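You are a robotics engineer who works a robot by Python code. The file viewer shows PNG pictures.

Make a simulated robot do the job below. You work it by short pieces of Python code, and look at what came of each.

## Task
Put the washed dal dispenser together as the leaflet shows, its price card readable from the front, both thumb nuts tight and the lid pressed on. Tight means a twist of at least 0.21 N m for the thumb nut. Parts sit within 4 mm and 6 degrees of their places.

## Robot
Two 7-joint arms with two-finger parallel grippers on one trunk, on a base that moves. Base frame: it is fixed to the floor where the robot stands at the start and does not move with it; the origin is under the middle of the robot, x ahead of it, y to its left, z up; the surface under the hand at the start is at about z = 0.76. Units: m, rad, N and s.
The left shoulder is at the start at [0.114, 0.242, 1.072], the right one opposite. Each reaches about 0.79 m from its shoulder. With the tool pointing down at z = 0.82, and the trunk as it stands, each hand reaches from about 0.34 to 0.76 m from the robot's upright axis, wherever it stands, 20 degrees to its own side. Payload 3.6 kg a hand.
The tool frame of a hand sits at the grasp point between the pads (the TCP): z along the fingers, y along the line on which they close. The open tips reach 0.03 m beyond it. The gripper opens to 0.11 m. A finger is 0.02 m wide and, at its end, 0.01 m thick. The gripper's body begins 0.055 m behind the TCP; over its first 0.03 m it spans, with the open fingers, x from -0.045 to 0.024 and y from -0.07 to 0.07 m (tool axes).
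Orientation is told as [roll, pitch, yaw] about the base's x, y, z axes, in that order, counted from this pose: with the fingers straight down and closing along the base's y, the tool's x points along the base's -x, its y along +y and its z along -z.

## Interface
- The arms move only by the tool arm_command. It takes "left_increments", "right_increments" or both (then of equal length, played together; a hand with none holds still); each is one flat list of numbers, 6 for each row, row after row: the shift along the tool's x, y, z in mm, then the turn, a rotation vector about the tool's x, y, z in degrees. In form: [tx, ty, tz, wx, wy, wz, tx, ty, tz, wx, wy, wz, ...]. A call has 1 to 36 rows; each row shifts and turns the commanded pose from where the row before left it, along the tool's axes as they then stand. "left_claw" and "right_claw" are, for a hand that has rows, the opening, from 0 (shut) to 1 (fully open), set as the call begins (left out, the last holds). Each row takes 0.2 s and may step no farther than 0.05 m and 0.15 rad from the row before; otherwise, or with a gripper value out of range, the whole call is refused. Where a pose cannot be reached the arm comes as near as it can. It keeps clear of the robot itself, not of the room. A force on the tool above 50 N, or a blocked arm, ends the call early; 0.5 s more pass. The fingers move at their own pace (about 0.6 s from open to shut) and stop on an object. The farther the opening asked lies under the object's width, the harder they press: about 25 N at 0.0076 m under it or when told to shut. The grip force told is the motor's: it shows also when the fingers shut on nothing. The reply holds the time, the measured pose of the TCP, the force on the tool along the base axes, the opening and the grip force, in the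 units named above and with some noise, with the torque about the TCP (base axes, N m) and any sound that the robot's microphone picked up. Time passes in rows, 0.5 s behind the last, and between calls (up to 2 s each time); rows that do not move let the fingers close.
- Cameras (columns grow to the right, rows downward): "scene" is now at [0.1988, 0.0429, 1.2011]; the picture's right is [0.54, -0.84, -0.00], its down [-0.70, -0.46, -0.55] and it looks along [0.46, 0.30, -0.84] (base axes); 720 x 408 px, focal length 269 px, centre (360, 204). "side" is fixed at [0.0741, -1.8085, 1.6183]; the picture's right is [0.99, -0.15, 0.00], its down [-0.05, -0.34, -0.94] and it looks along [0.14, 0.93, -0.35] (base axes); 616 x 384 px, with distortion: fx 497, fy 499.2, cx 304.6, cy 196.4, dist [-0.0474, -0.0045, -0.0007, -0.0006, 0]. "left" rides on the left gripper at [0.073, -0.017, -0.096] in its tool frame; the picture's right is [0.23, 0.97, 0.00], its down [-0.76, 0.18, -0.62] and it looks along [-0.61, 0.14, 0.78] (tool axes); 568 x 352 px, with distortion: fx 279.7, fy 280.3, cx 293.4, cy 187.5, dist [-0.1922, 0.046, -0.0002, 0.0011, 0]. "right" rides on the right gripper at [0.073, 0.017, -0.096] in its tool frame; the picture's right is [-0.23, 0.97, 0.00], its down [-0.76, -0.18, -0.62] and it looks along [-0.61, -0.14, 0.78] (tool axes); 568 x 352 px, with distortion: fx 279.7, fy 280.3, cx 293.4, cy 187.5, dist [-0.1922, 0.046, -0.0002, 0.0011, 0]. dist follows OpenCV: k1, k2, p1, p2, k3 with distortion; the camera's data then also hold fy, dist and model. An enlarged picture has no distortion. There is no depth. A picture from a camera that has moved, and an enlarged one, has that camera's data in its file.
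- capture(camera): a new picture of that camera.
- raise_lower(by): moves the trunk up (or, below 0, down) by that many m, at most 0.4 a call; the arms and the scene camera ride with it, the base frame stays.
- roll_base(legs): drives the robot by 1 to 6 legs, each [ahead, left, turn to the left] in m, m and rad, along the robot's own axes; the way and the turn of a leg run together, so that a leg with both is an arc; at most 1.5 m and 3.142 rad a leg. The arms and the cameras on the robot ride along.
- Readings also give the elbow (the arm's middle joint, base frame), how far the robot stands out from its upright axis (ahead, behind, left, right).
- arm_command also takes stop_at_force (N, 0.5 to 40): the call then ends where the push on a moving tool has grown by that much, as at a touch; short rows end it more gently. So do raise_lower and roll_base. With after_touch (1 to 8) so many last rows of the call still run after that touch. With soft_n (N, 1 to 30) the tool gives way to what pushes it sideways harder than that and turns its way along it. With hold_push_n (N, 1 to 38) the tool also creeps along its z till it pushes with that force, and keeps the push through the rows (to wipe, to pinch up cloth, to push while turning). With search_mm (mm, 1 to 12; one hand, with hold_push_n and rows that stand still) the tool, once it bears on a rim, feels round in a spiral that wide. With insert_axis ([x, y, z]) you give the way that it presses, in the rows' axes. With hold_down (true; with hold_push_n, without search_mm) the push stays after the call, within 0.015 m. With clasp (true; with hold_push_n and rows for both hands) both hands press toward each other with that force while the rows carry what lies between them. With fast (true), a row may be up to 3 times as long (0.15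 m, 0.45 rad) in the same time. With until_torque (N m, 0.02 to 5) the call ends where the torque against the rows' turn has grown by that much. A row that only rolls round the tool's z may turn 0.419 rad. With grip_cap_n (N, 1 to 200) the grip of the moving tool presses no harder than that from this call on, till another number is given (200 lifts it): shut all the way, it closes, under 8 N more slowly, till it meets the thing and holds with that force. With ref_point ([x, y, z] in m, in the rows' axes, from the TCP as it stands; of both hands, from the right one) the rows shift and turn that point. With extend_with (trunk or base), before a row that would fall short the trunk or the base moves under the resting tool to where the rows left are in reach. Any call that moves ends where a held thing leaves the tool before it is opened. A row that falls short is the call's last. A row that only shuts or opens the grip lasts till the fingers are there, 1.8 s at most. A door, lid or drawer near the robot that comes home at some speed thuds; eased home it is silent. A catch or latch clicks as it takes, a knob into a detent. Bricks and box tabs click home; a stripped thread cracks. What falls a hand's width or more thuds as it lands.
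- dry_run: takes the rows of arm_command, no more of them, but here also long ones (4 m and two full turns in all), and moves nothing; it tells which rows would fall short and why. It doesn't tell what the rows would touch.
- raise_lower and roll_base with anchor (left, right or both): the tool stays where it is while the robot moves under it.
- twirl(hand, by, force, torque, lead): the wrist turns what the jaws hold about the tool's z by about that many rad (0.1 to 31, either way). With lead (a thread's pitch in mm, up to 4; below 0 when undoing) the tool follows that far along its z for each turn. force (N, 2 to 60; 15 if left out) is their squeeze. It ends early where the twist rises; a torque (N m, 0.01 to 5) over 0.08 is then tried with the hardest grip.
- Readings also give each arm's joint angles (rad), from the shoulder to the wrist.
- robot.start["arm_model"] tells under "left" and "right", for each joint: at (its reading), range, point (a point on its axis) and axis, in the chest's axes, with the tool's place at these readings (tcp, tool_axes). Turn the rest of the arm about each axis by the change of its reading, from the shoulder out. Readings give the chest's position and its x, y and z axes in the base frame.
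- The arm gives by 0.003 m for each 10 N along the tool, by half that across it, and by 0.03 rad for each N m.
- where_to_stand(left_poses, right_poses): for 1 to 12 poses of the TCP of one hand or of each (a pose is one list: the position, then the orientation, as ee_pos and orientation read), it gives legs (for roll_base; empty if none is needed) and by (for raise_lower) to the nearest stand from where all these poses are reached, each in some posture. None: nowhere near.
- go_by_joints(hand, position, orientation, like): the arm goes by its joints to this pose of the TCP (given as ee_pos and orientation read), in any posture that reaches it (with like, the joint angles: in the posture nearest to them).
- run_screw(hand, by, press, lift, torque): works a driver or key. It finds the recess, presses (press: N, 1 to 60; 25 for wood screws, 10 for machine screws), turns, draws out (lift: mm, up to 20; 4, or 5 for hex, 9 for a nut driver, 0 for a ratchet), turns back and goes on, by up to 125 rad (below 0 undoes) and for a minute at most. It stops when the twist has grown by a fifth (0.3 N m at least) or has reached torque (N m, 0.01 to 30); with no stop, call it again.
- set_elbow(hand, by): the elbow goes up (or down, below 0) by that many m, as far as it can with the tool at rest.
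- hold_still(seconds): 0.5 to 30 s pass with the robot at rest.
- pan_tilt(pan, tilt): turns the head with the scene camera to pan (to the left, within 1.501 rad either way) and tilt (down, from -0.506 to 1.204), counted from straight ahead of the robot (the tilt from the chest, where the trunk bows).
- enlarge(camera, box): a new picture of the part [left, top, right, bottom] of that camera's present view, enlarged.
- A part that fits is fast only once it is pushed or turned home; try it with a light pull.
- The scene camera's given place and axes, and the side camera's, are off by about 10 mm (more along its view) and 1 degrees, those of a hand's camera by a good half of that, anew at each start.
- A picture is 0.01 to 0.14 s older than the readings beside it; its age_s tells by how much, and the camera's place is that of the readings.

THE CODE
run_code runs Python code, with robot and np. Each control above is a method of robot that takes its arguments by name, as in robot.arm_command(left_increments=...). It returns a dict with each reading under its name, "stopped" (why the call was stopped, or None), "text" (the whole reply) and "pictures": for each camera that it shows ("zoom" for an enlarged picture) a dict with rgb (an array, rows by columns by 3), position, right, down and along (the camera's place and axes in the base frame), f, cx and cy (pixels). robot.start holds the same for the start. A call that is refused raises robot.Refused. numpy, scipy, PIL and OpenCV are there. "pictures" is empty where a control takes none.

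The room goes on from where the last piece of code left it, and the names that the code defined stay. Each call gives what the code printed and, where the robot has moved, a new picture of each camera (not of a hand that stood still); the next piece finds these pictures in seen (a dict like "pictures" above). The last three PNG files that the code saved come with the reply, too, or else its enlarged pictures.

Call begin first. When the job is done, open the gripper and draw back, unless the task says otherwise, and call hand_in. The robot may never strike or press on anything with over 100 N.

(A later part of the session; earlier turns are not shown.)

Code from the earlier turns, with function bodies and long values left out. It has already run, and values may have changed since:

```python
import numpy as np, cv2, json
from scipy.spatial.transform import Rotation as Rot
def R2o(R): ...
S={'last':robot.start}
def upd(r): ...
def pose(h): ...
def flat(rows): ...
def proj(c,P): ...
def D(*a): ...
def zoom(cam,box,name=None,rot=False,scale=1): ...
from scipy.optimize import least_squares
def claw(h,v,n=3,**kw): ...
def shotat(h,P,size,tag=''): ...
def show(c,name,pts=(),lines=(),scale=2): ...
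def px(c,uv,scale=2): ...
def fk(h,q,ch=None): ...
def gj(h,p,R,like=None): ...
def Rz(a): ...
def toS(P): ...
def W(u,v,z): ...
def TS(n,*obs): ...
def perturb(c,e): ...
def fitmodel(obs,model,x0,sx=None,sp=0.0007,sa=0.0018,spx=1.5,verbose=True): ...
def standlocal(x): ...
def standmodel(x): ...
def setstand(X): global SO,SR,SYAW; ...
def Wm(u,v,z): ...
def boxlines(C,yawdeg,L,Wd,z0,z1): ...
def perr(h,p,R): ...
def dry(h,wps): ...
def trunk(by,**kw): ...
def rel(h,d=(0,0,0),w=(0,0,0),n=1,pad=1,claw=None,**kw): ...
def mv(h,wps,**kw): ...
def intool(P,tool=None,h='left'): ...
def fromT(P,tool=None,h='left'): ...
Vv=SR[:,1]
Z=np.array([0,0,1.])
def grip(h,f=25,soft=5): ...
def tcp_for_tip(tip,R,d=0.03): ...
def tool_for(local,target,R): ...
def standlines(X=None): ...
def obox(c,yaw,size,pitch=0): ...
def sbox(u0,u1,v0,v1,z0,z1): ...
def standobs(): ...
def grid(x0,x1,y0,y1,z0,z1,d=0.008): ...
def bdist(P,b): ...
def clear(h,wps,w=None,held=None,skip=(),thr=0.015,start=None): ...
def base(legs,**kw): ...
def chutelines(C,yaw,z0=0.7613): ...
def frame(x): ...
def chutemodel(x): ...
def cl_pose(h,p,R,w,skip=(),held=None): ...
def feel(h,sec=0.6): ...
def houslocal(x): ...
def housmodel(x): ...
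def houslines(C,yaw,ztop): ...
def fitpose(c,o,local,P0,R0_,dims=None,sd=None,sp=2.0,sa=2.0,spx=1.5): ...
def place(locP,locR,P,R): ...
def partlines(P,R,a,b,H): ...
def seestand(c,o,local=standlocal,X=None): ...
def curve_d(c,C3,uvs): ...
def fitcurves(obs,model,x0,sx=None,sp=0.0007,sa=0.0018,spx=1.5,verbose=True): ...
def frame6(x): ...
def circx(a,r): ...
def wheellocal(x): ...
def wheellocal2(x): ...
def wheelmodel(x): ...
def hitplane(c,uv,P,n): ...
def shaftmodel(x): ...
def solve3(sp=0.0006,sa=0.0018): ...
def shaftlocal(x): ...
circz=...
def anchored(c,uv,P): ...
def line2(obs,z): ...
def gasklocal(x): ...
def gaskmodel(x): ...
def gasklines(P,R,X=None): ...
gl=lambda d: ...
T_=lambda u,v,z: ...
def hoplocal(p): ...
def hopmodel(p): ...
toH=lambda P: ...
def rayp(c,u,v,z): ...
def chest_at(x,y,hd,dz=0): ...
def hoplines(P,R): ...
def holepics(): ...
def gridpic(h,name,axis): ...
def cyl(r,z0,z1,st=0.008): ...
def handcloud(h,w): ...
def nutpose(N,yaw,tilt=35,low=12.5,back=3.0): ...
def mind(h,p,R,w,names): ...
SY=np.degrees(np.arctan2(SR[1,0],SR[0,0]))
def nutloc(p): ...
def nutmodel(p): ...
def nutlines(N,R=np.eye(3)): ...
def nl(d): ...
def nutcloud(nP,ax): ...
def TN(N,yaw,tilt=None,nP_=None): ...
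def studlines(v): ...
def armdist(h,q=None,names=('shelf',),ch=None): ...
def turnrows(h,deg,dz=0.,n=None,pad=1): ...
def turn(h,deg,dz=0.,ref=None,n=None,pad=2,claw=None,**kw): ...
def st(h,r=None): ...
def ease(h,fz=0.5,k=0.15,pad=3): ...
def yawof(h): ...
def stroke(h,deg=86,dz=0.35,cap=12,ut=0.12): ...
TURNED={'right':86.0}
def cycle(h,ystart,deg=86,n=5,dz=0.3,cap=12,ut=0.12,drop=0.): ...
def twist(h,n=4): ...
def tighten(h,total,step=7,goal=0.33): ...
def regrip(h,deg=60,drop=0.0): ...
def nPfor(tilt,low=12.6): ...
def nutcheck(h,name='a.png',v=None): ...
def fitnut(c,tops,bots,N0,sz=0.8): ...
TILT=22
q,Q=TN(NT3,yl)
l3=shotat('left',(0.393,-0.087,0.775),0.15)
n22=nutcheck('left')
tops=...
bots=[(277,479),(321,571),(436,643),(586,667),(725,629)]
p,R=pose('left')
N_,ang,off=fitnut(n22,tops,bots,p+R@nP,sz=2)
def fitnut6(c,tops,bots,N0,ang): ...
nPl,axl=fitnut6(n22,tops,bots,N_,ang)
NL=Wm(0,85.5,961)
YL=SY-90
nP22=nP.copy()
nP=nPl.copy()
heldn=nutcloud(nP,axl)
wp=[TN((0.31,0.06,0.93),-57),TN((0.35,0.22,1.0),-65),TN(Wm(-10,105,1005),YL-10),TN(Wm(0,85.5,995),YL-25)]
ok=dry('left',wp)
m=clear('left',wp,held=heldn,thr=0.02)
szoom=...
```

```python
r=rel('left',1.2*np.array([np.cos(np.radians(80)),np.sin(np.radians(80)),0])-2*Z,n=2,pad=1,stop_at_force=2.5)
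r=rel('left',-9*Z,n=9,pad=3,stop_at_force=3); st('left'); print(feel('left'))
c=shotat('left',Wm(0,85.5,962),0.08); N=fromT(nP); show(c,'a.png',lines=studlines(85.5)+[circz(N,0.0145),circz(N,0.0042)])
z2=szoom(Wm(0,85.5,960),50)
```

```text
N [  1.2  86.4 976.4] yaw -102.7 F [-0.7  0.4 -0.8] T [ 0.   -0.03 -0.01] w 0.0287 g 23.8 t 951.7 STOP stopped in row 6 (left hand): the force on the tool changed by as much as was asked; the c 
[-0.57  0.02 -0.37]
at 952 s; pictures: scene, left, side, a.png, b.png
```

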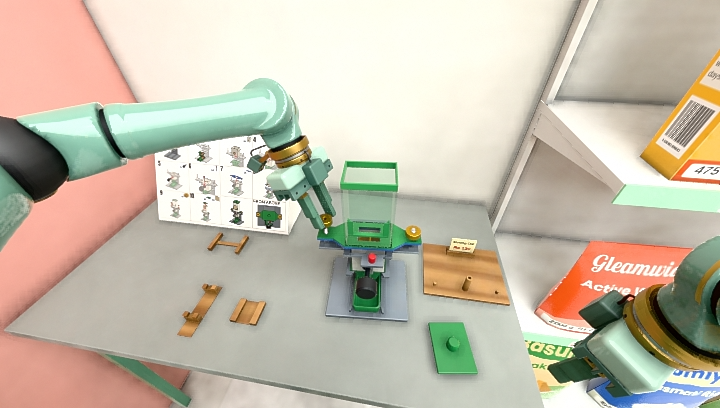

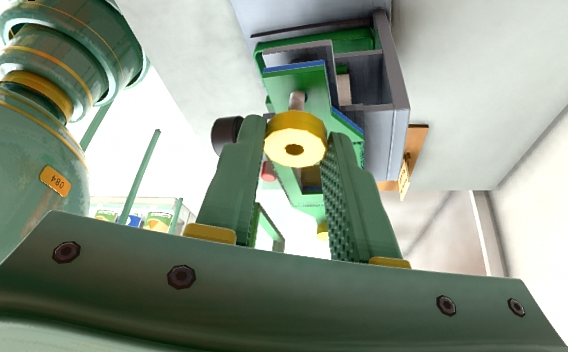

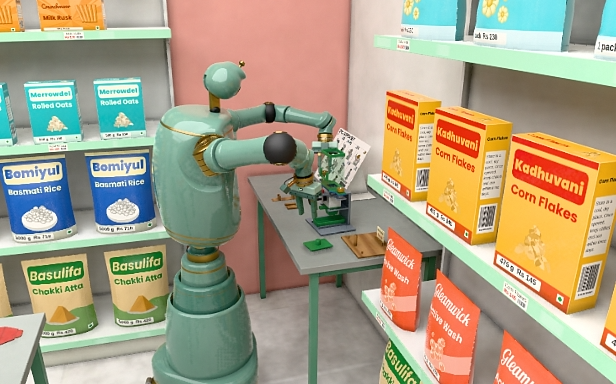

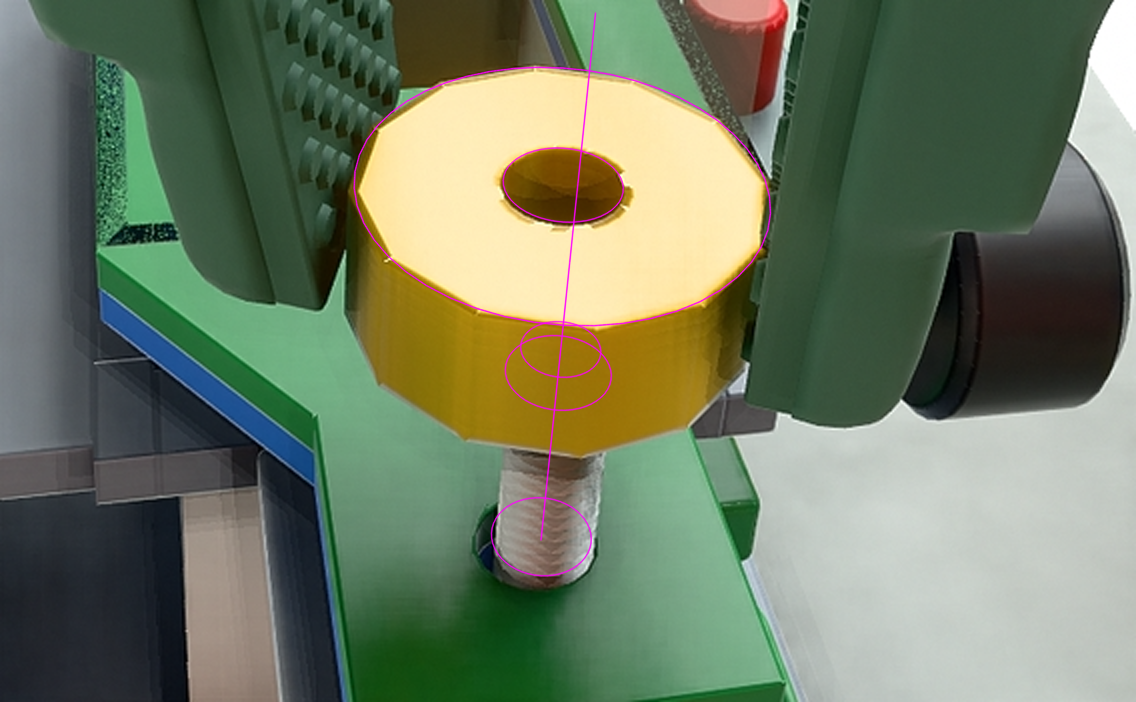

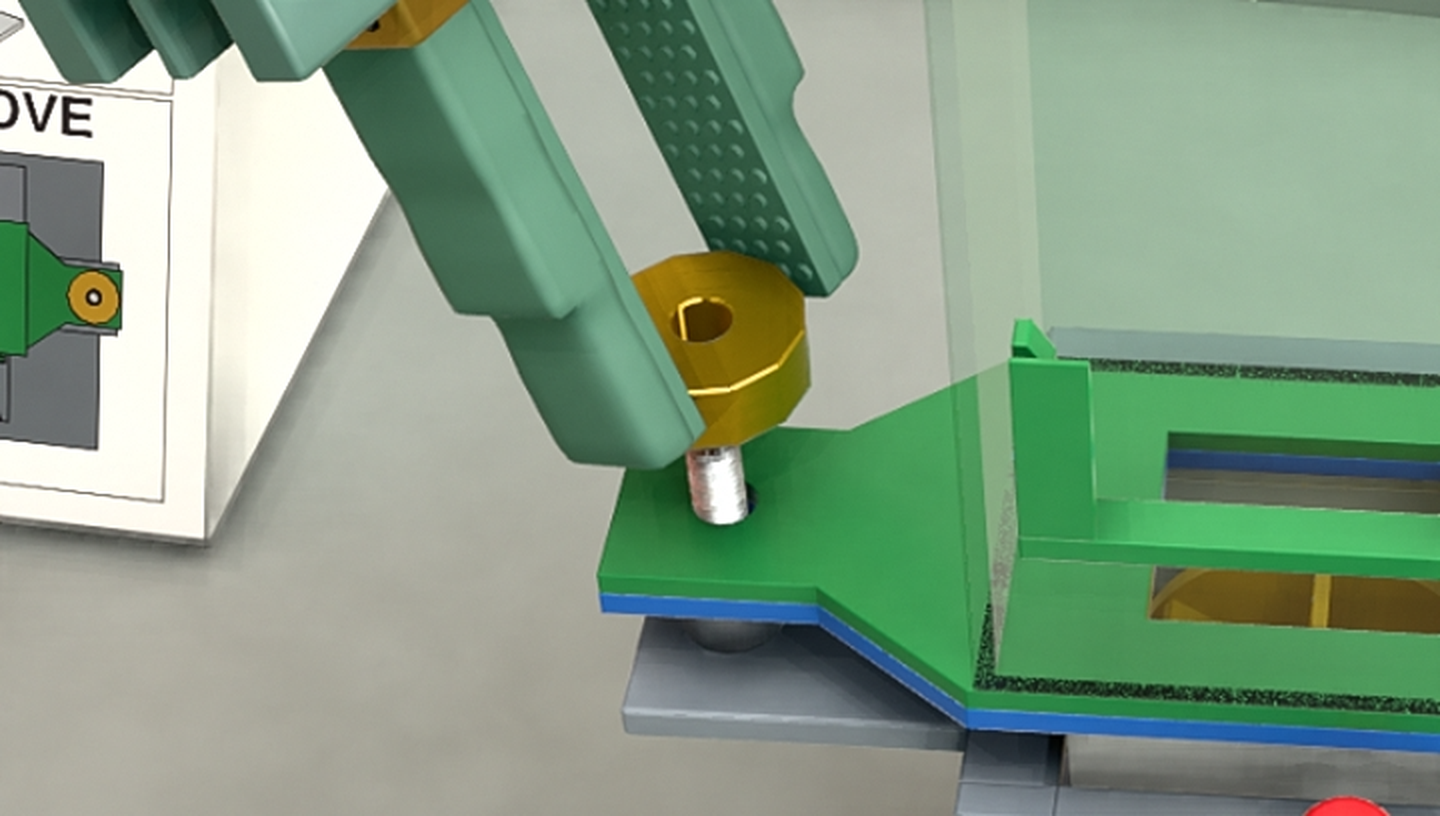

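```python
r=rel('left',1.2*np.array([-0.976,0.22,0])+0.2*Vv,n=2,pad=1,stop_at_force=4); st('left')
r=rel('left',-6*Z,n=8,pad=3,stop_at_force=3); st('left'); print(feel('left'))
c=shotat('left',Wm(0,85.5,962),0.08); N=fromT(nP); show(c,'a.png',lines=studlines(85.5)+[circz(N,0.0145),circz(N,0.0042)])
z2=szoom(Wm(0,85.5,960),50)
```

```text
N [ -0.2  86.7 975.1] yaw -102.7 F [-0.4 -0.6 -0.8] T [0.03 0.01 0.02] w 0.0287 g 23.8 t 953.1  
N [  1.1  88.  970. ] yaw -102.7 F [-0.7  0.5 -0.4] T [-0.   -0.02 -0.  ] w 0.0287 g 23.1 t 955.5  
[ 0.    0.6  -0.57]
at 956 s; pictures: scene, left, side, a.png, b.png
```

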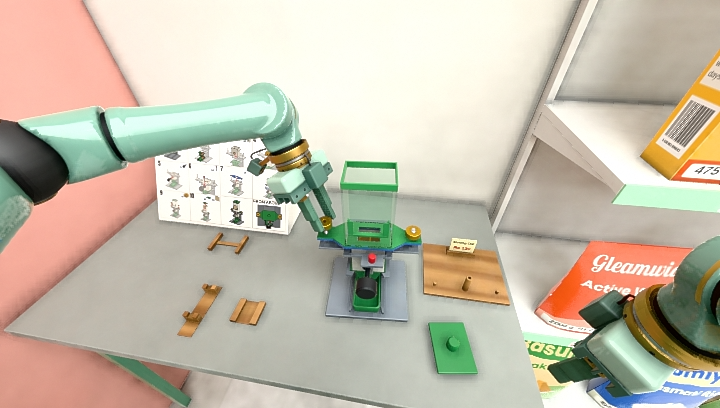

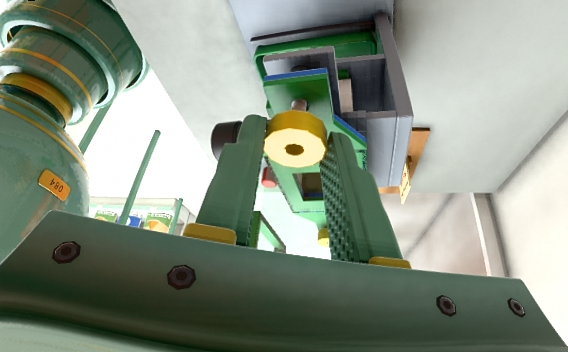

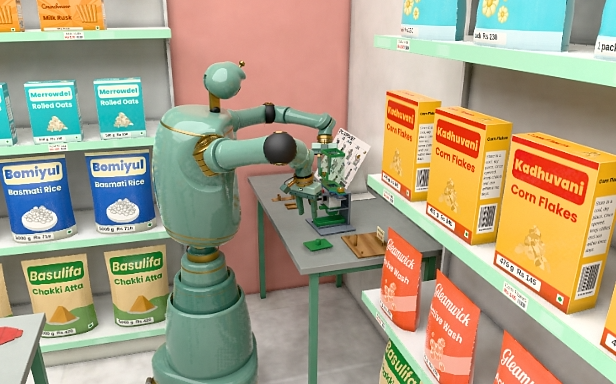

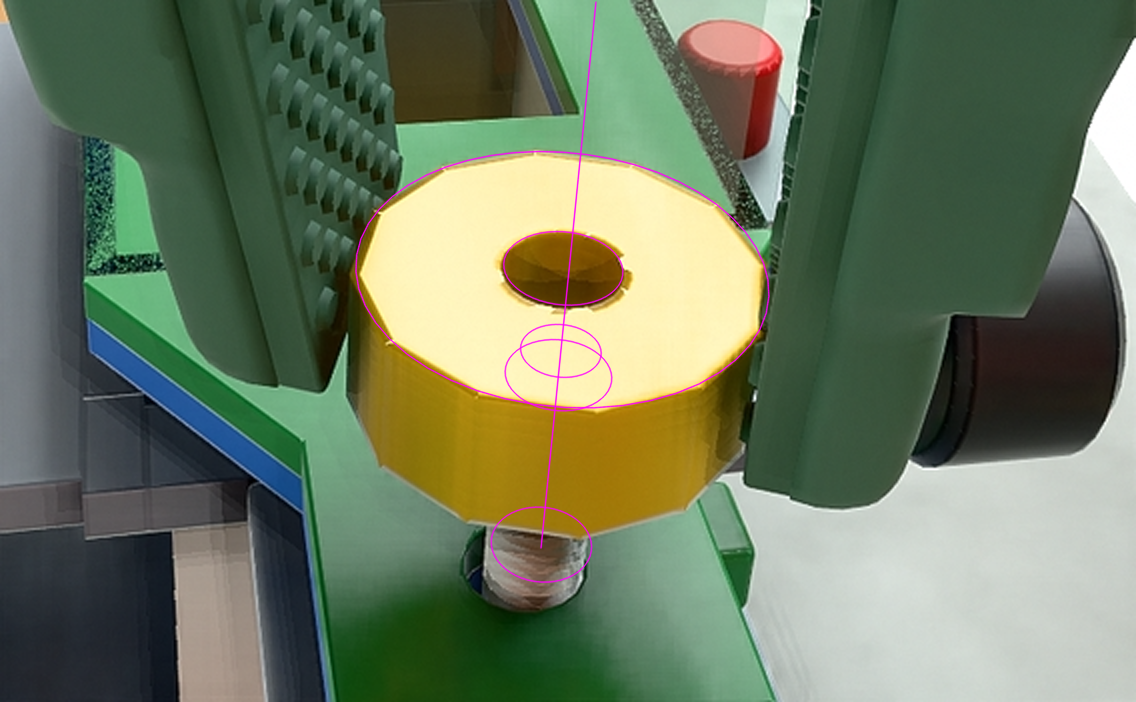

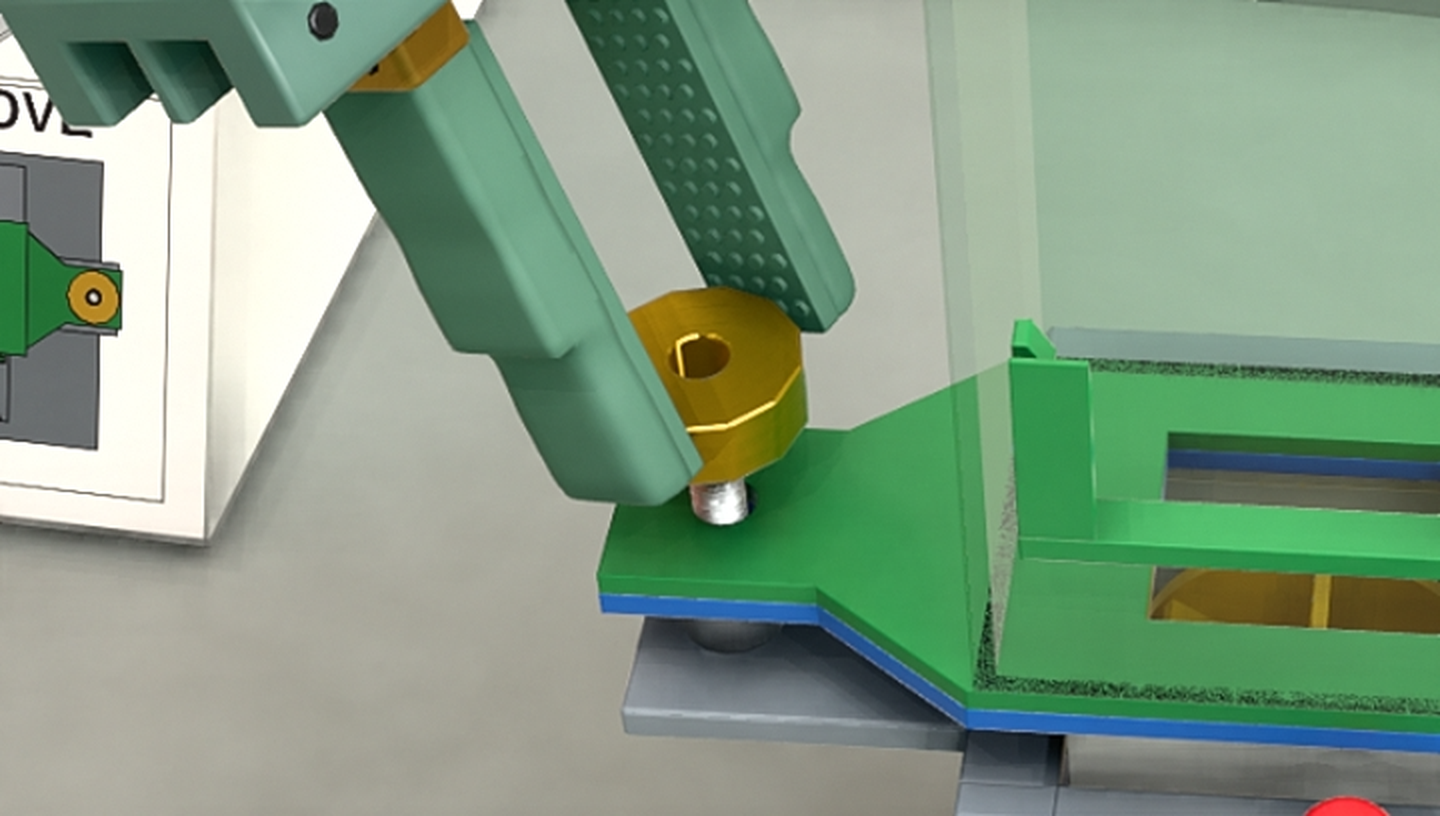

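```python
r=rel('left',-11*Z-0.3*Vv,n=11,pad=3,stop_at_force=3); st('left'); print(feel('left'))
n24=nutcheck('left','a.png')
if r['stopped']:
    r=turn('left',-18,0.1,pad=3,stop_at_force=8,until_torque=0.12); st('left'); print(r.get('left_mean force'))
    r=claw('left',0.345,n=3); st('left')
    n25=nutcheck('left','b.png')
```

```text
N [  0.3  87.3 961.3] yaw -102.7 F [-1.3 -0.2 -0.8] T [-0.04  0.06  0.02] w 0.0286 g 22.9 t 958.7 STOP stopped in row 10 (left hand): the force on the tool changed by as much as was asked; the  
[-2.89 -2.2  -1.9 ]
N [  0.7  87.7 961.8] yaw -120.4 F [-1.8 -2.7  1.5] T [0.03 0.01 0.02] w 0.0286 g 23.3 t 960.9  
[-0.96, -1.97, 1.32]
N [  1.3  88.4 960.8] yaw -120.4 F [-0.7 -0.  -0.4] T [-0.01 -0.   -0.03] w 0.0375 g 0.0 t 962.1
at 962 s; pictures: scene, left, side, a.png, b.png
```

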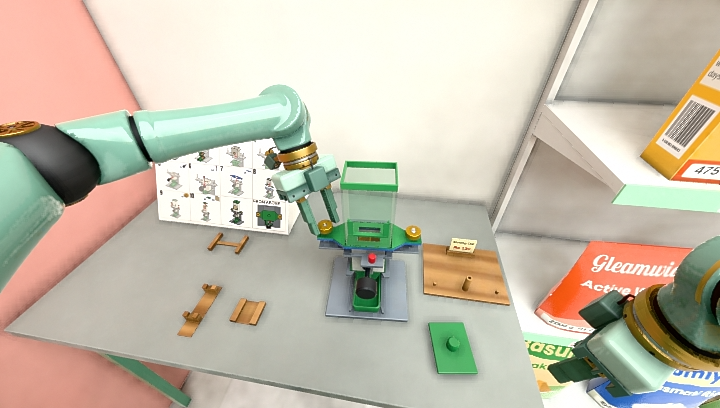

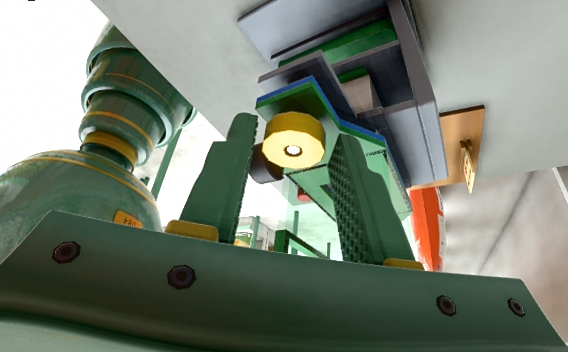

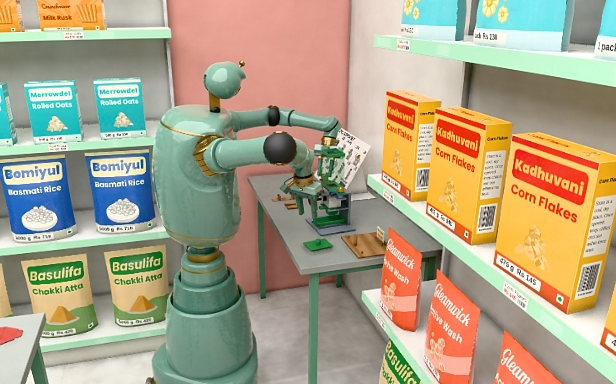

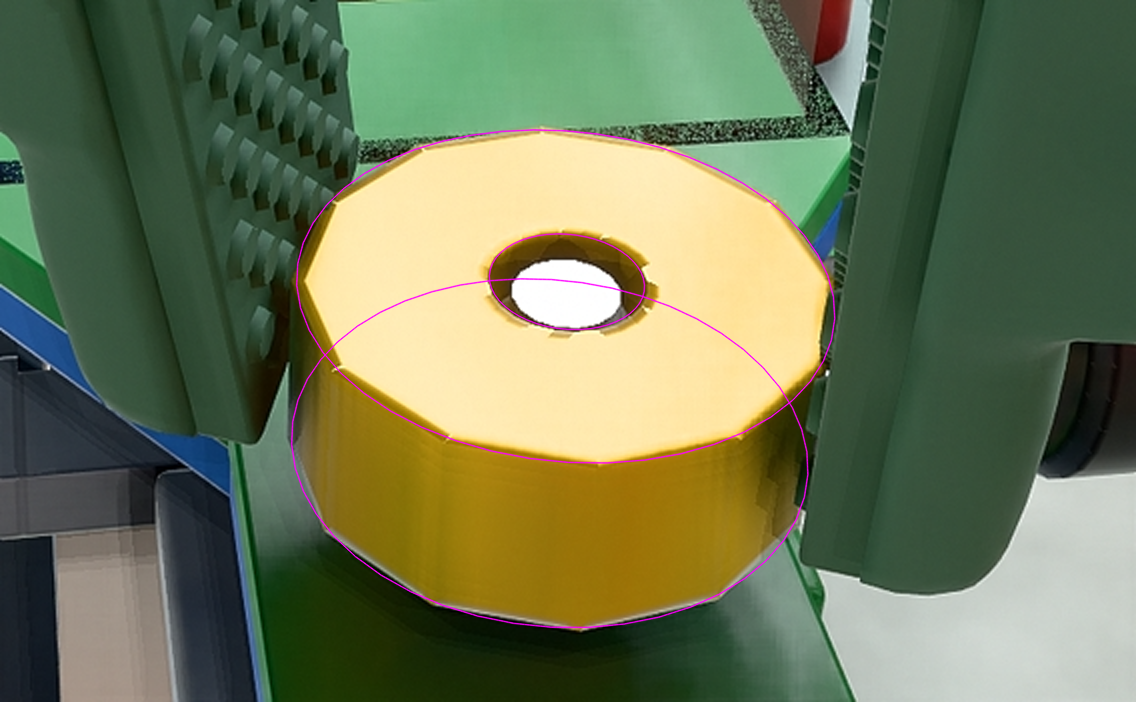

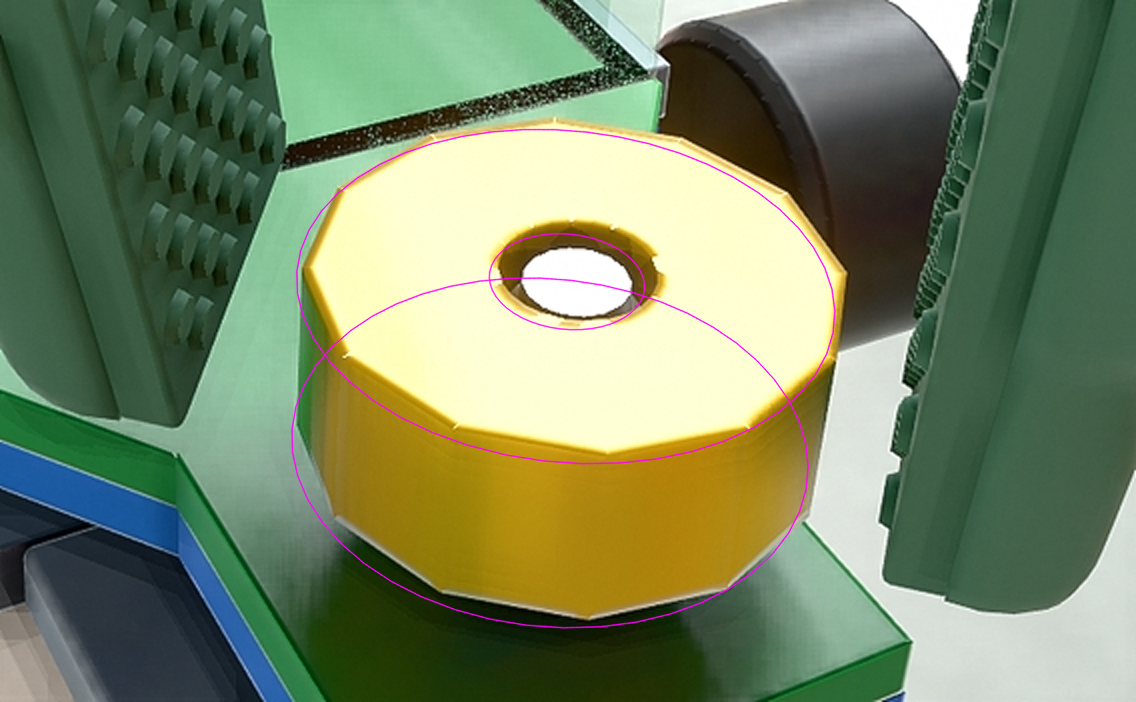

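```python
p,R=pose('left')
N_,ang,off=fitnut(n25,[(303,268),(343,358),(455,429),(608,456),(751,430),(836,357),(847,272),(786,191),(682,138),(555,120),(432,136),(339,188)],[(336,518),(442,591),(588,618),(727,586),(809,515)],p+R@nP,sz=0.5)
nP=nP22.copy(); off=(N_-(p+R@nP))*1000; print(off)
r=rel('left',off,n=2,pad=2,stop_at_force=3)
TURNED['left']=18
r=cycle('left',YL+44,deg=88,n=3,dz=0.35); print(TURNED)
n26=nutcheck('left','a.png')
```

```text
nut [  0.4  88.  961.1] corner angle 17.5 rms 1.0 off from hand (mm, world) [-0.86 -0.56  0.27]
[-0.0534  1.0334 -0.7635]
   arm {'shelf': 466, 'leaflet': 285, 'hopper': 49} [0.2263, 0.4778, 1.2024]
N [ -1.4  87.3 961.6] yaw -33.7 F [2.3 0.6 1.4] T [-0.02  0.02 -0.  ] w 0.0291 g 12.0 t 968.1  
N [ -0.5  85.8 962.4] yaw -122.1 F [ 3.2 -3.8  0.5] T [0.11 0.04 0.05] w 0.0276 g 11.0 t 972.9  
   turned 88.4 [3.54, -3.14, 0.18]
   arm {'shelf': 466, 'leaflet': 285, 'hopper': 50} [0.2264, 0.4736, 1.201]
N [  0.5  88.  961.3] yaw -33.3 F [ 0.8  1.9 -0.1] T [-0.04  0.01 -0.01] w 0.0275 g 12.0 t 980.4  
N [  0.4  86.7 960.8] yaw -121.4 F [5.3 0.9 0. ] T [0.05 0.01 0.01] w 0.0275 g 11.9 t 984.8  
   turned 88.1 [4.63, 2.03, -0.18]
   arm {'shelf': 465, 'leaflet': 285, 'hopper': 48} [0.2269, 0.4762, 1.202]
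N [ -0.4  87.  962.5] yaw -33.6 F [-1.3  0.8  1.6] T [0.01 0.   0.02] w 0.0274 g 11.7 t 992.0  
N [ -0.1  86.8 962.6] yaw -121.5 F [ 1.2 -0.9  1.4] T [ 0.03  0.02 -0.01] w 0.0274 g 11.9 t 996.4  
   turned 87.9 [2.08, -0.84, 1.73]
{'right': 1459.32253914907, 'left': 282.36272667336186}
at 996 s; pictures: scene, left, side, a.png
```

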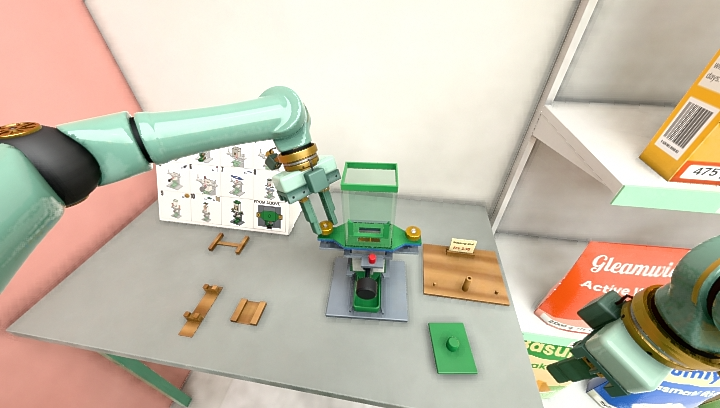

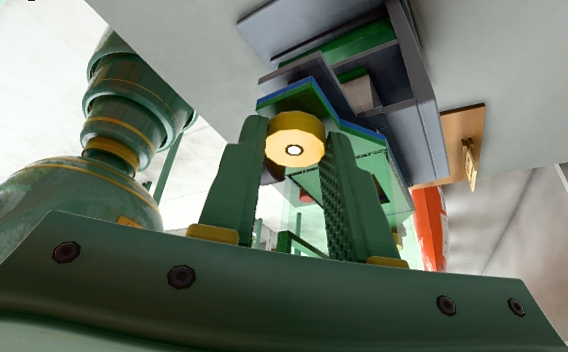

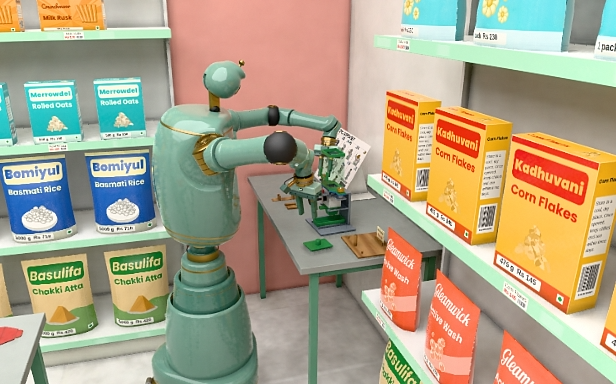

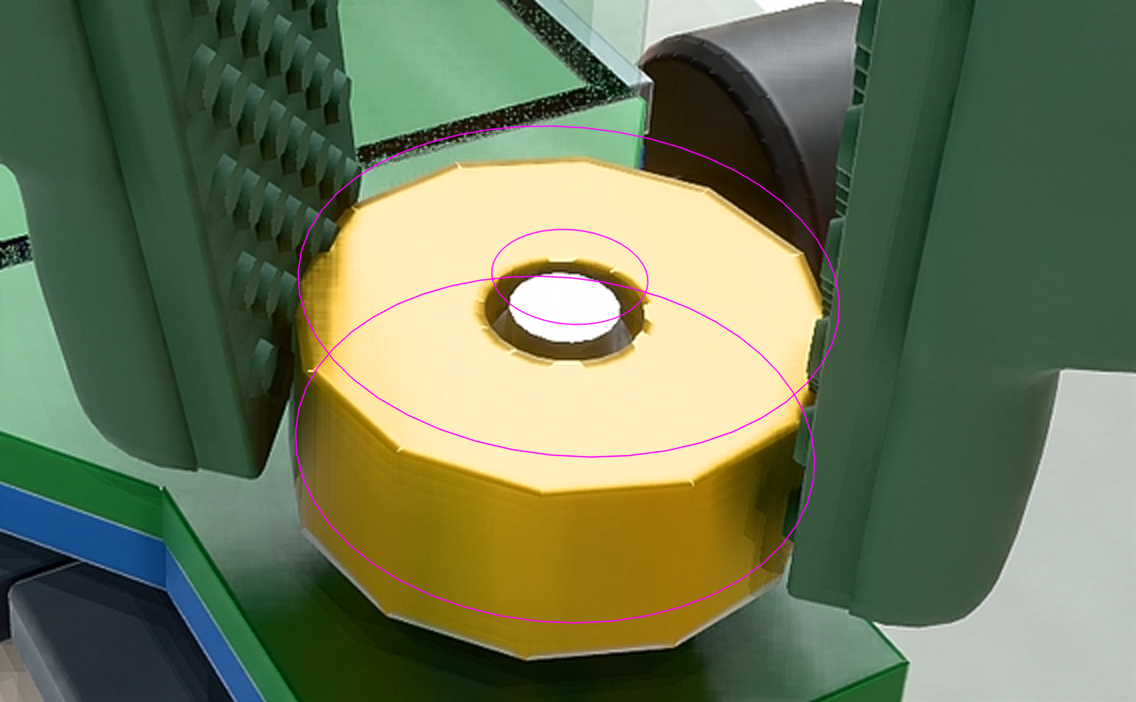

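```python
def cycles(h,ystart,deg,n,drop,each=0.3,**kw):
    for i in range(n):
        r=cycle(h,ystart,deg=deg,n=1,drop=drop if i==0 else each,**kw)
        if r['stopped']: break
    return r
r=cycles('left',YL+45,90,5,2.3,dz=0.35); print(TURNED)
n26=nutcheck('left','a.png')
```

```text
arm {'shelf': 466, 'leaflet': 282, 'hopper': 49} [0.2274, 0.4772, 1.2034]
N [  1.3  85.8 958.7] yaw -32.6 F [-0.1 -2.9  1.1] T [0.04 0.03 0.04] w 0.0273 g 12.4 t 1001.9  
N [  0.7  86.7 957.4] yaw -122.5 F [ 2.5  0.7 -4.1] T [ 0.07  0.13 -0.06] w 0.0273 g 12.4 t 1006.3  
   turned 89.9 [1.75, 0.18, -3.88]
   arm {'shelf': 467, 'leaflet': 281, 'hopper': 50} [0.2314, 0.4748, 1.2057]
N [  0.3  87.1 958.6] yaw -32.8 F [-1.4 -3.1  0.4] T [ 0.04 -0.01  0.02] w 0.0277 g 12.5 t 1012.9  
N [  1.3  87.6 956.7] yaw -122.5 F [ 1.7 -0.6  0.7] T [0.05 0.04 0.01] w 0.0277 g 11.6 t 1017.2  
   turned 89.7 [1.3, -0.67, 0.04]
   arm {'shelf': 466, 'leaflet': 282, 'hopper': 49} [0.2306, 0.4743, 1.2063]
N [ -0.5  86.  958.8] yaw -32.6 F [-0.3 -2.1  1.5] T [ 0.03 -0.03  0.01] w 0.0275 g 12.5 t 1022.7  
N [  0.5  86.9 958.2] yaw -122.4 F [-2.2 -0.3  0.9] T [-0.   -0.03 -0.02] w 0.0275 g 12.4 t 1027.1  
   turned 89.8 [-1.07, -0.75, -0.13]
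   arm {'shelf': 467, 'leaflet': 282, 'hopper': 50} [0.2253, 0.4713, 1.2081]
N [  1.2  86.6 959.2] yaw -32.5 F [-1.2 -2.   0.9] T [ 0.02 -0.01  0.  ] w 0.0275 g 12.1 t 1032.4  
N [ -0.1  85.7 957.9] yaw -122.7 F [ 1.7 -0.5  1.5] T [ 0.03  0.09 -0.04] w 0.0275 g 12.3 t 1036.8  
   turned 90.2 [1.11, -0.5, 1.67]
   arm {'shelf': 466, 'leaflet': 284, 'hopper': 50} [0.2284, 0.4741, 1.2097]
N [ -0.4  86.9 956.9] yaw -32.9 F [-3.6 -0.3  0.3] T [ 0.02 -0.06  0.06] w 0.0272 g 12.2 t 1042.0  
N [  0.3  87.  957. ] yaw -122.8 F [-1.6 -2.6  0.9] T [ 0.1  -0.01 -0.01] w 0.0272 g 12.2 t 1046.4  
   turned 90.0 [-0.37, -3.17, -0.08]
{'right': 1459.32253914907, 'left': 731.9627085125188}
at 1046 s; pictures: scene, left, side, a.png
```

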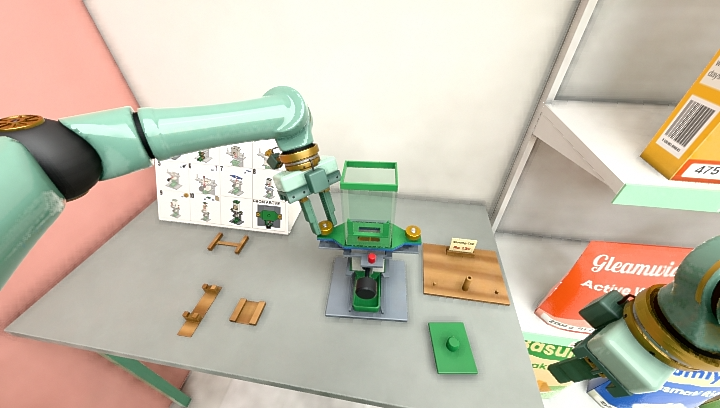

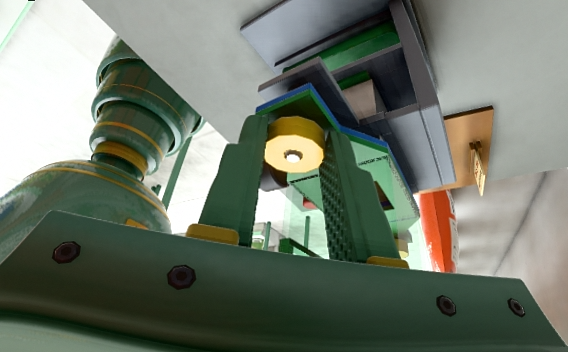

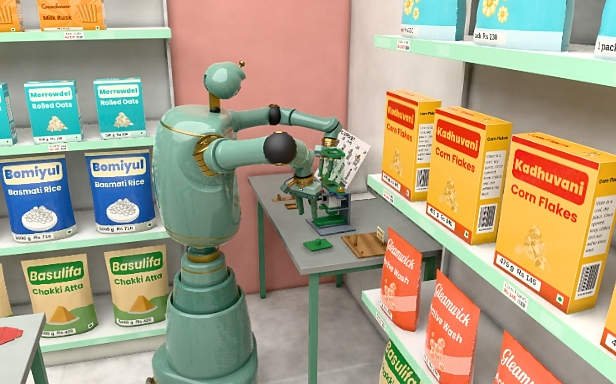

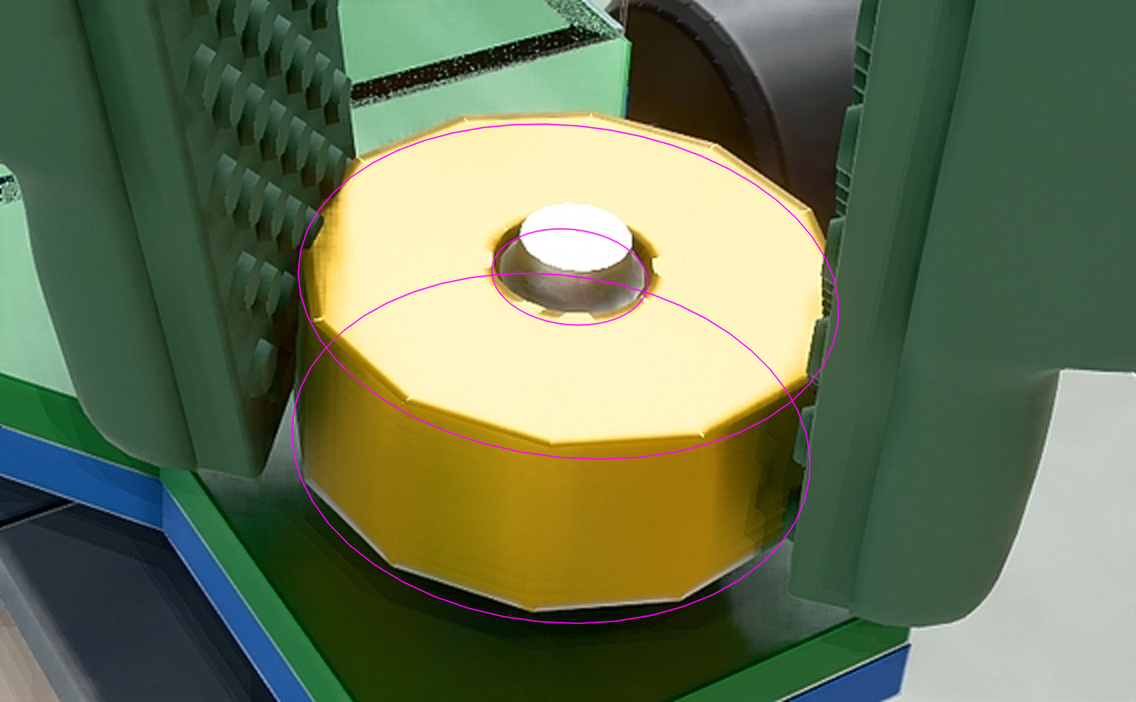

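```python
r=cycles('left',YL+45,90,5,-0.3,each=0.1,dz=0.35); print(TURNED)
n26=nutcheck('left','a.png')
```

```text
arm {'shelf': 466, 'leaflet': 283, 'hopper': 49} [0.2277, 0.4732, 1.2146]
N [ -0.5  86.6 956.9] yaw -32.5 F [-2.   0.1 -0.4] T [ 0.03 -0.09  0.01] w 0.0274 g 12.0 t 1051.9  
N [  1.   87.6 957.7] yaw -122.4 F [ 2.  -3.7 -0.3] T [0.11 0.01 0.05] w 0.0274 g 12.9 t 1056.7  
   turned 90.0 [1.82, -2.23, -0.11]
   arm {'shelf': 466, 'leaflet': 283, 'hopper': 49} [0.2275, 0.474, 1.2139]
N [  0.3  87.6 958.8] yaw -32.4 F [2.6 0.  1.6] T [0.01 0.04 0.  ] w 0.0277 g 12.2 t 1061.9  
N [  0.8  86.3 958.2] yaw -122.6 F [-0.8 -0.   1.7] T [-0.05  0.04 -0.02] w 0.0277 g 12.4 t 1066.3  
   turned 90.1 [-1.1, -0.64, 1.6]
   arm {'shelf': 467, 'leaflet': 282, 'hopper': 51} [0.2274, 0.477, 1.215]
N [  0.5  87.7 958.8] yaw -32.8 F [ 2.4 -0.7  2.6] T [0.03 0.06 0.03] w 0.0275 g 12.6 t 1071.8  
N [  1.1  86.8 959.9] yaw -122.7 F [ 2.  -0.   2.1] T [-0.02  0.02 -0.  ] w 0.0275 g 12.4 t 1076.2  
   turned 89.9 [2.06, 0.42, 1.57]
   arm {'shelf': 468, 'leaflet': 282, 'hopper': 51} [0.2263, 0.4773, 1.2171]
N [  0.3  86.7 958.9] yaw -32.7 F [-0.1 -1.9  0.4] T [0.04 0.01 0.03] w 0.0272 g 12.2 t 1081.7  
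N [  0.6  86.3 958.6] yaw -122.5 F [ 2.2 -1.8  2. ] T [ 0.05 -0.03  0.03] w 0.0272 g 12.5 t 1086.1  
   turned 89.8 [2.65, -1.52, 1.28]
   arm {'shelf': 466, 'leaflet': 282, 'hopper': 49} [0.2298, 0.4744, 1.2194]
N [  1.2  87.1 958.8] yaw -32.4 F [-0.9 -3.1  0.9] T [ 0.08 -0.03  0.04] w 0.0275 g 11.7 t 1091.7  
N [  0.8  86.8 958.4] yaw -122.4 F [ 1.7  1.1 -0.2] T [-0.03  0.03 -0.01] w 0.0275 g 12.3 t 1096.1  
   turned 90.0 [0.91, 1.03, -0.25]
{'right': 1459.32253914907, 'left': 1181.791873469728}
at 1096 s; pictures: scene, side, a.png
```

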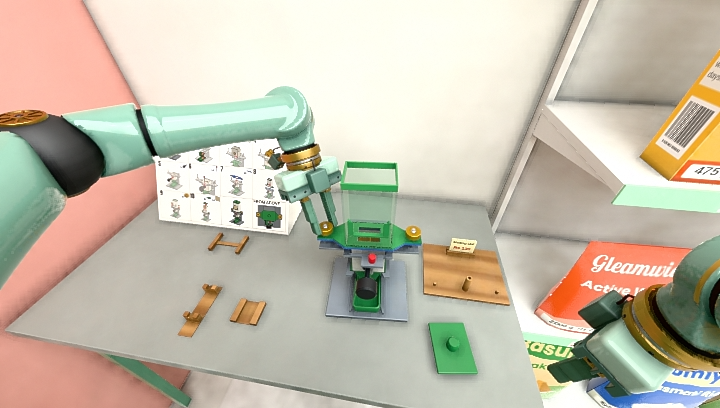

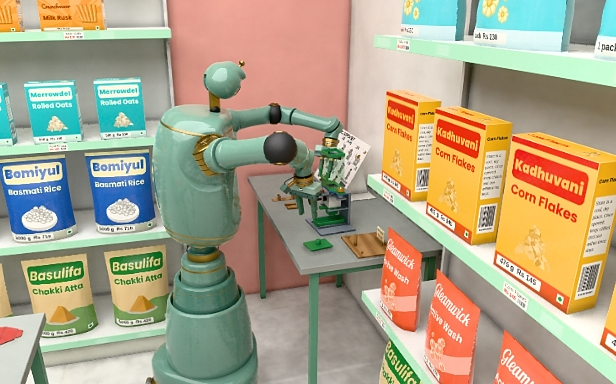

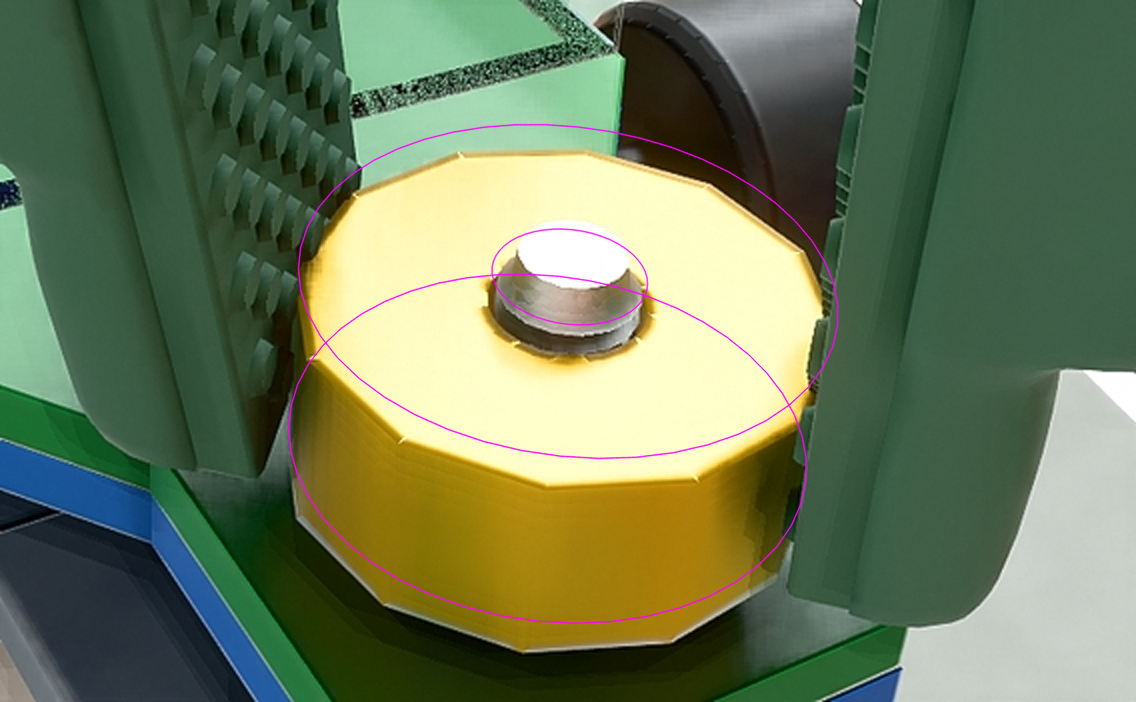

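```python
r=cycles('left',YL+45,90,5,2.0,each=0.3,dz=0.35); print(TURNED)
n26=nutcheck('left','a.png')
```

```text
arm {'shelf': 469, 'leaflet': 281, 'hopper': 52} [0.2238, 0.4743, 1.2196]
N [ -0.7  86.6 958.7] yaw -32.9 F [-1.2 -2.7 -0.1] T [ 0.05 -0.07  0.02] w 0.0272 g 12.5 t 1101.6  
N [  1.1  87.2 955.8] yaw -122.7 F [ 2.5 -2.5  1.7] T [ 0.03 -0.05  0.06] w 0.0272 g 12.4 t 1106.4  
   turned 89.8 [3.06, -2.07, 1.68]
   arm {'shelf': 467, 'leaflet': 282, 'hopper': 50} [0.2261, 0.4759, 1.2206]
N [ -0.4  88.3 955.5] yaw -32.8 F [ 0.7  1.1 -0.1] T [-0.   -0.    0.02] w 0.0272 g 12.4 t 1112.8  
N [  1.9  87.2 956.5] yaw -122.4 F [ 1.9 -3.   1.2] T [0.03 0.01 0.03] w 0.0272 g 12.2 t 1117.6  
   turned 89.6 [1.98, -2.06, 1.57]
   arm {'shelf': 469, 'leaflet': 282, 'hopper': 52} [0.2231, 0.4739, 1.2255]
N [  0.1  88.  956.9] yaw -32.8 F [ 1.3 -1.2 -0.4] T [ 0.04 -0.01  0.04] w 0.0273 g 12.4 t 1122.9  
N [ -0.5  87.9 956.6] yaw -94.4 F [1.  0.9 0.3] T [-0.02 -0.05 -0.06] w 0.0273 g 12.5 t 1126.3 STOP stopped in row 13 (left hand): the torque grew by the amount asked; the commanded pose is  
   turned 61.7 None
{'right': 1459.32253914907, 'left': 1422.8352178812652}
at 1126 s; pictures: scene, left, side, a.png
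```

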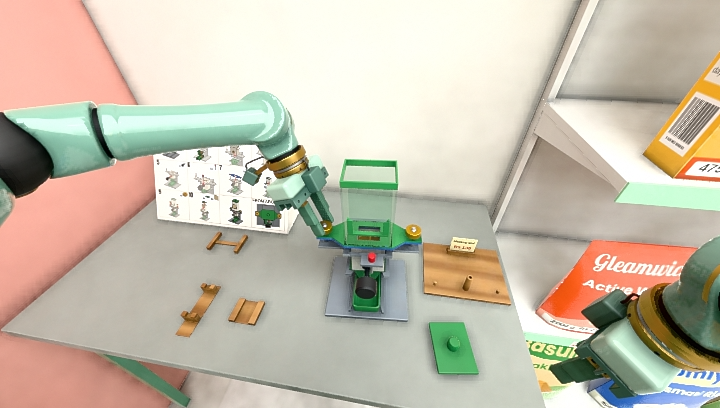

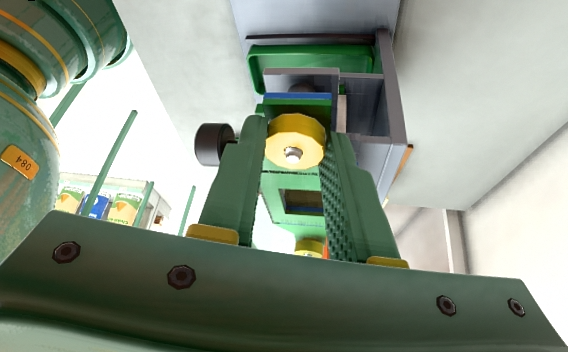

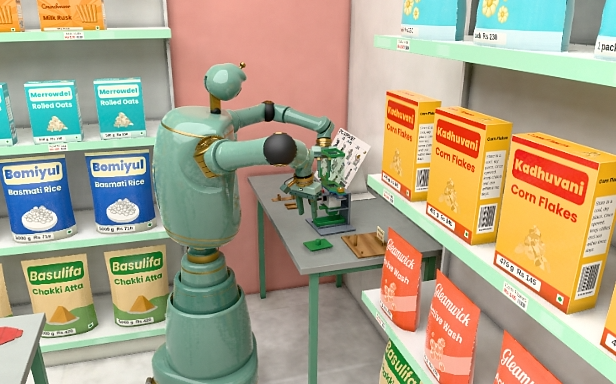

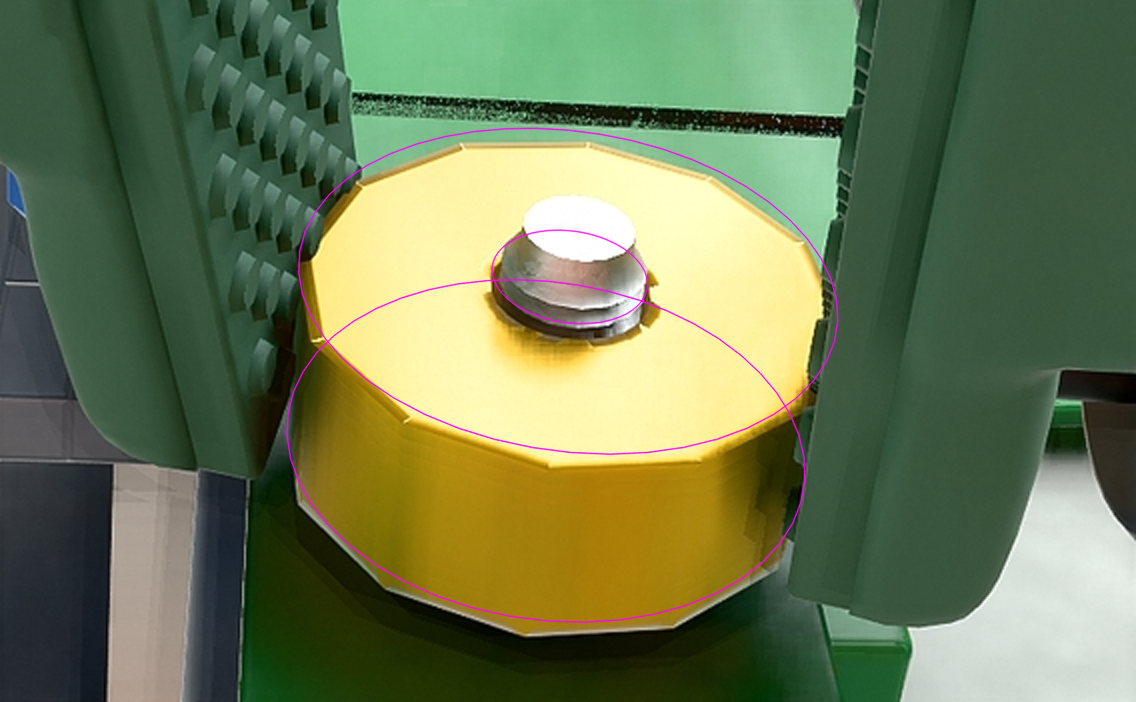

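```python
def relevel(h,dyaw=0,dz=0):
    p,R=pose(h); Q=D(0,-TILT,yawof(h)+dyaw); w=np.degrees(Rot.from_matrix(Q@R.T).as_rotvec()); n=int(np.ceil(np.linalg.norm(w)/6))
    rows=[list(R.T@Z*(-dz/n))+list(R.T@w/n)]*n+[[0]*6]*2
    return upd(robot.arm_command(**{h+'_increments':flat(rows)},ref_point=[float(x) for x in nP],stop_at_force=5))
print(np.degrees(R2o(pose('left')[1])))
r=claw('left',0.345,n=3); r=relevel('left',0,0.5); r=turn('left',45,0,pad=2,stop_at_force=5); print(np.degrees(R2o(pose('left')[1])))
r=claw('left',0,n=3,grip_cap_n=12); r=claw('left',0,n=3,grip_cap_n=200); st('left')
def tz(h):
    r=S['last']; p,R=pose(h); return float((np.array(r[h+'_torque'])+np.cross(-R@nP,np.array(r[h+'_force'])))[2])
LOG=[]
def tighten2(h,total,step=8,rate=1.0,goal=0.38):
    y0=yawof(h)
    for i in range(int(round(total/step))):
        r=turn(h,-step,0.02,n=int(step/rate),pad=0,stop_at_force=10); t1=tz(h); w=r[h+'_grip_width']; F=r[h+'_force']; stp=r['stopped']
        t2=[round(twist(h,2)[0],2) for k in range(2)]
        print(round(y0-yawof(h),1),'at stop',round(t1,2),'rest',t2,w,F,stp); LOG.append((y0-yawof(h),t1,t2))
        if t1>goal or stp or w>0.0281: break
    return t1
t1=tighten2('left',72)
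n27=nutcheck('left','a.png')
```

```text
[ -1.547  -22.9756 -94.4234]
[ -0.0573 -22.2881 -49.1025]
N [ -0.4  86.3 956.6] yaw -49.0 F [-2.7  0.5  0.1] T [ 0.03 -0.07 -0.02] w 0.0272 g 23.8 t 1132.7  
8.0 at stop 0.21 rest [0.1, 0.07] 0.0272 [-3.8, -0.4, -0.3] None
15.9 at stop 0.16 rest [0.11, 0.06] 0.0272 [-2.1, -2.4, 0.4] None
23.8 at stop 0.21 rest [0.13, 0.08] 0.0272 [-1.6, -2.4, 0.5] None
31.7 at stop 0.21 rest [0.12, 0.08] 0.0272 [-0.4, -2.6, -0.3] None
39.7 at stop 0.2 rest [0.09, 0.11] 0.0272 [-0.9, -2.0, 1.0] None
47.8 at stop 0.29 rest [0.13, 0.08] 0.0272 [-1.0, -3.1, 0.5] None
55.9 at stop 0.28 rest [0.15, 0.08] 0.0272 [-2.6, -1.7, 0.0] None
63.9 at stop 0.31 rest [0.14, 0.11] 0.0272 [-2.5, -3.2, -0.4] None
71.6 at stop 0.3 rest [0.18, 0.09] 0.0272 [1.1, 0.5, 1.4] None
at 1168 s; pictures: scene, left, side, a.png
```

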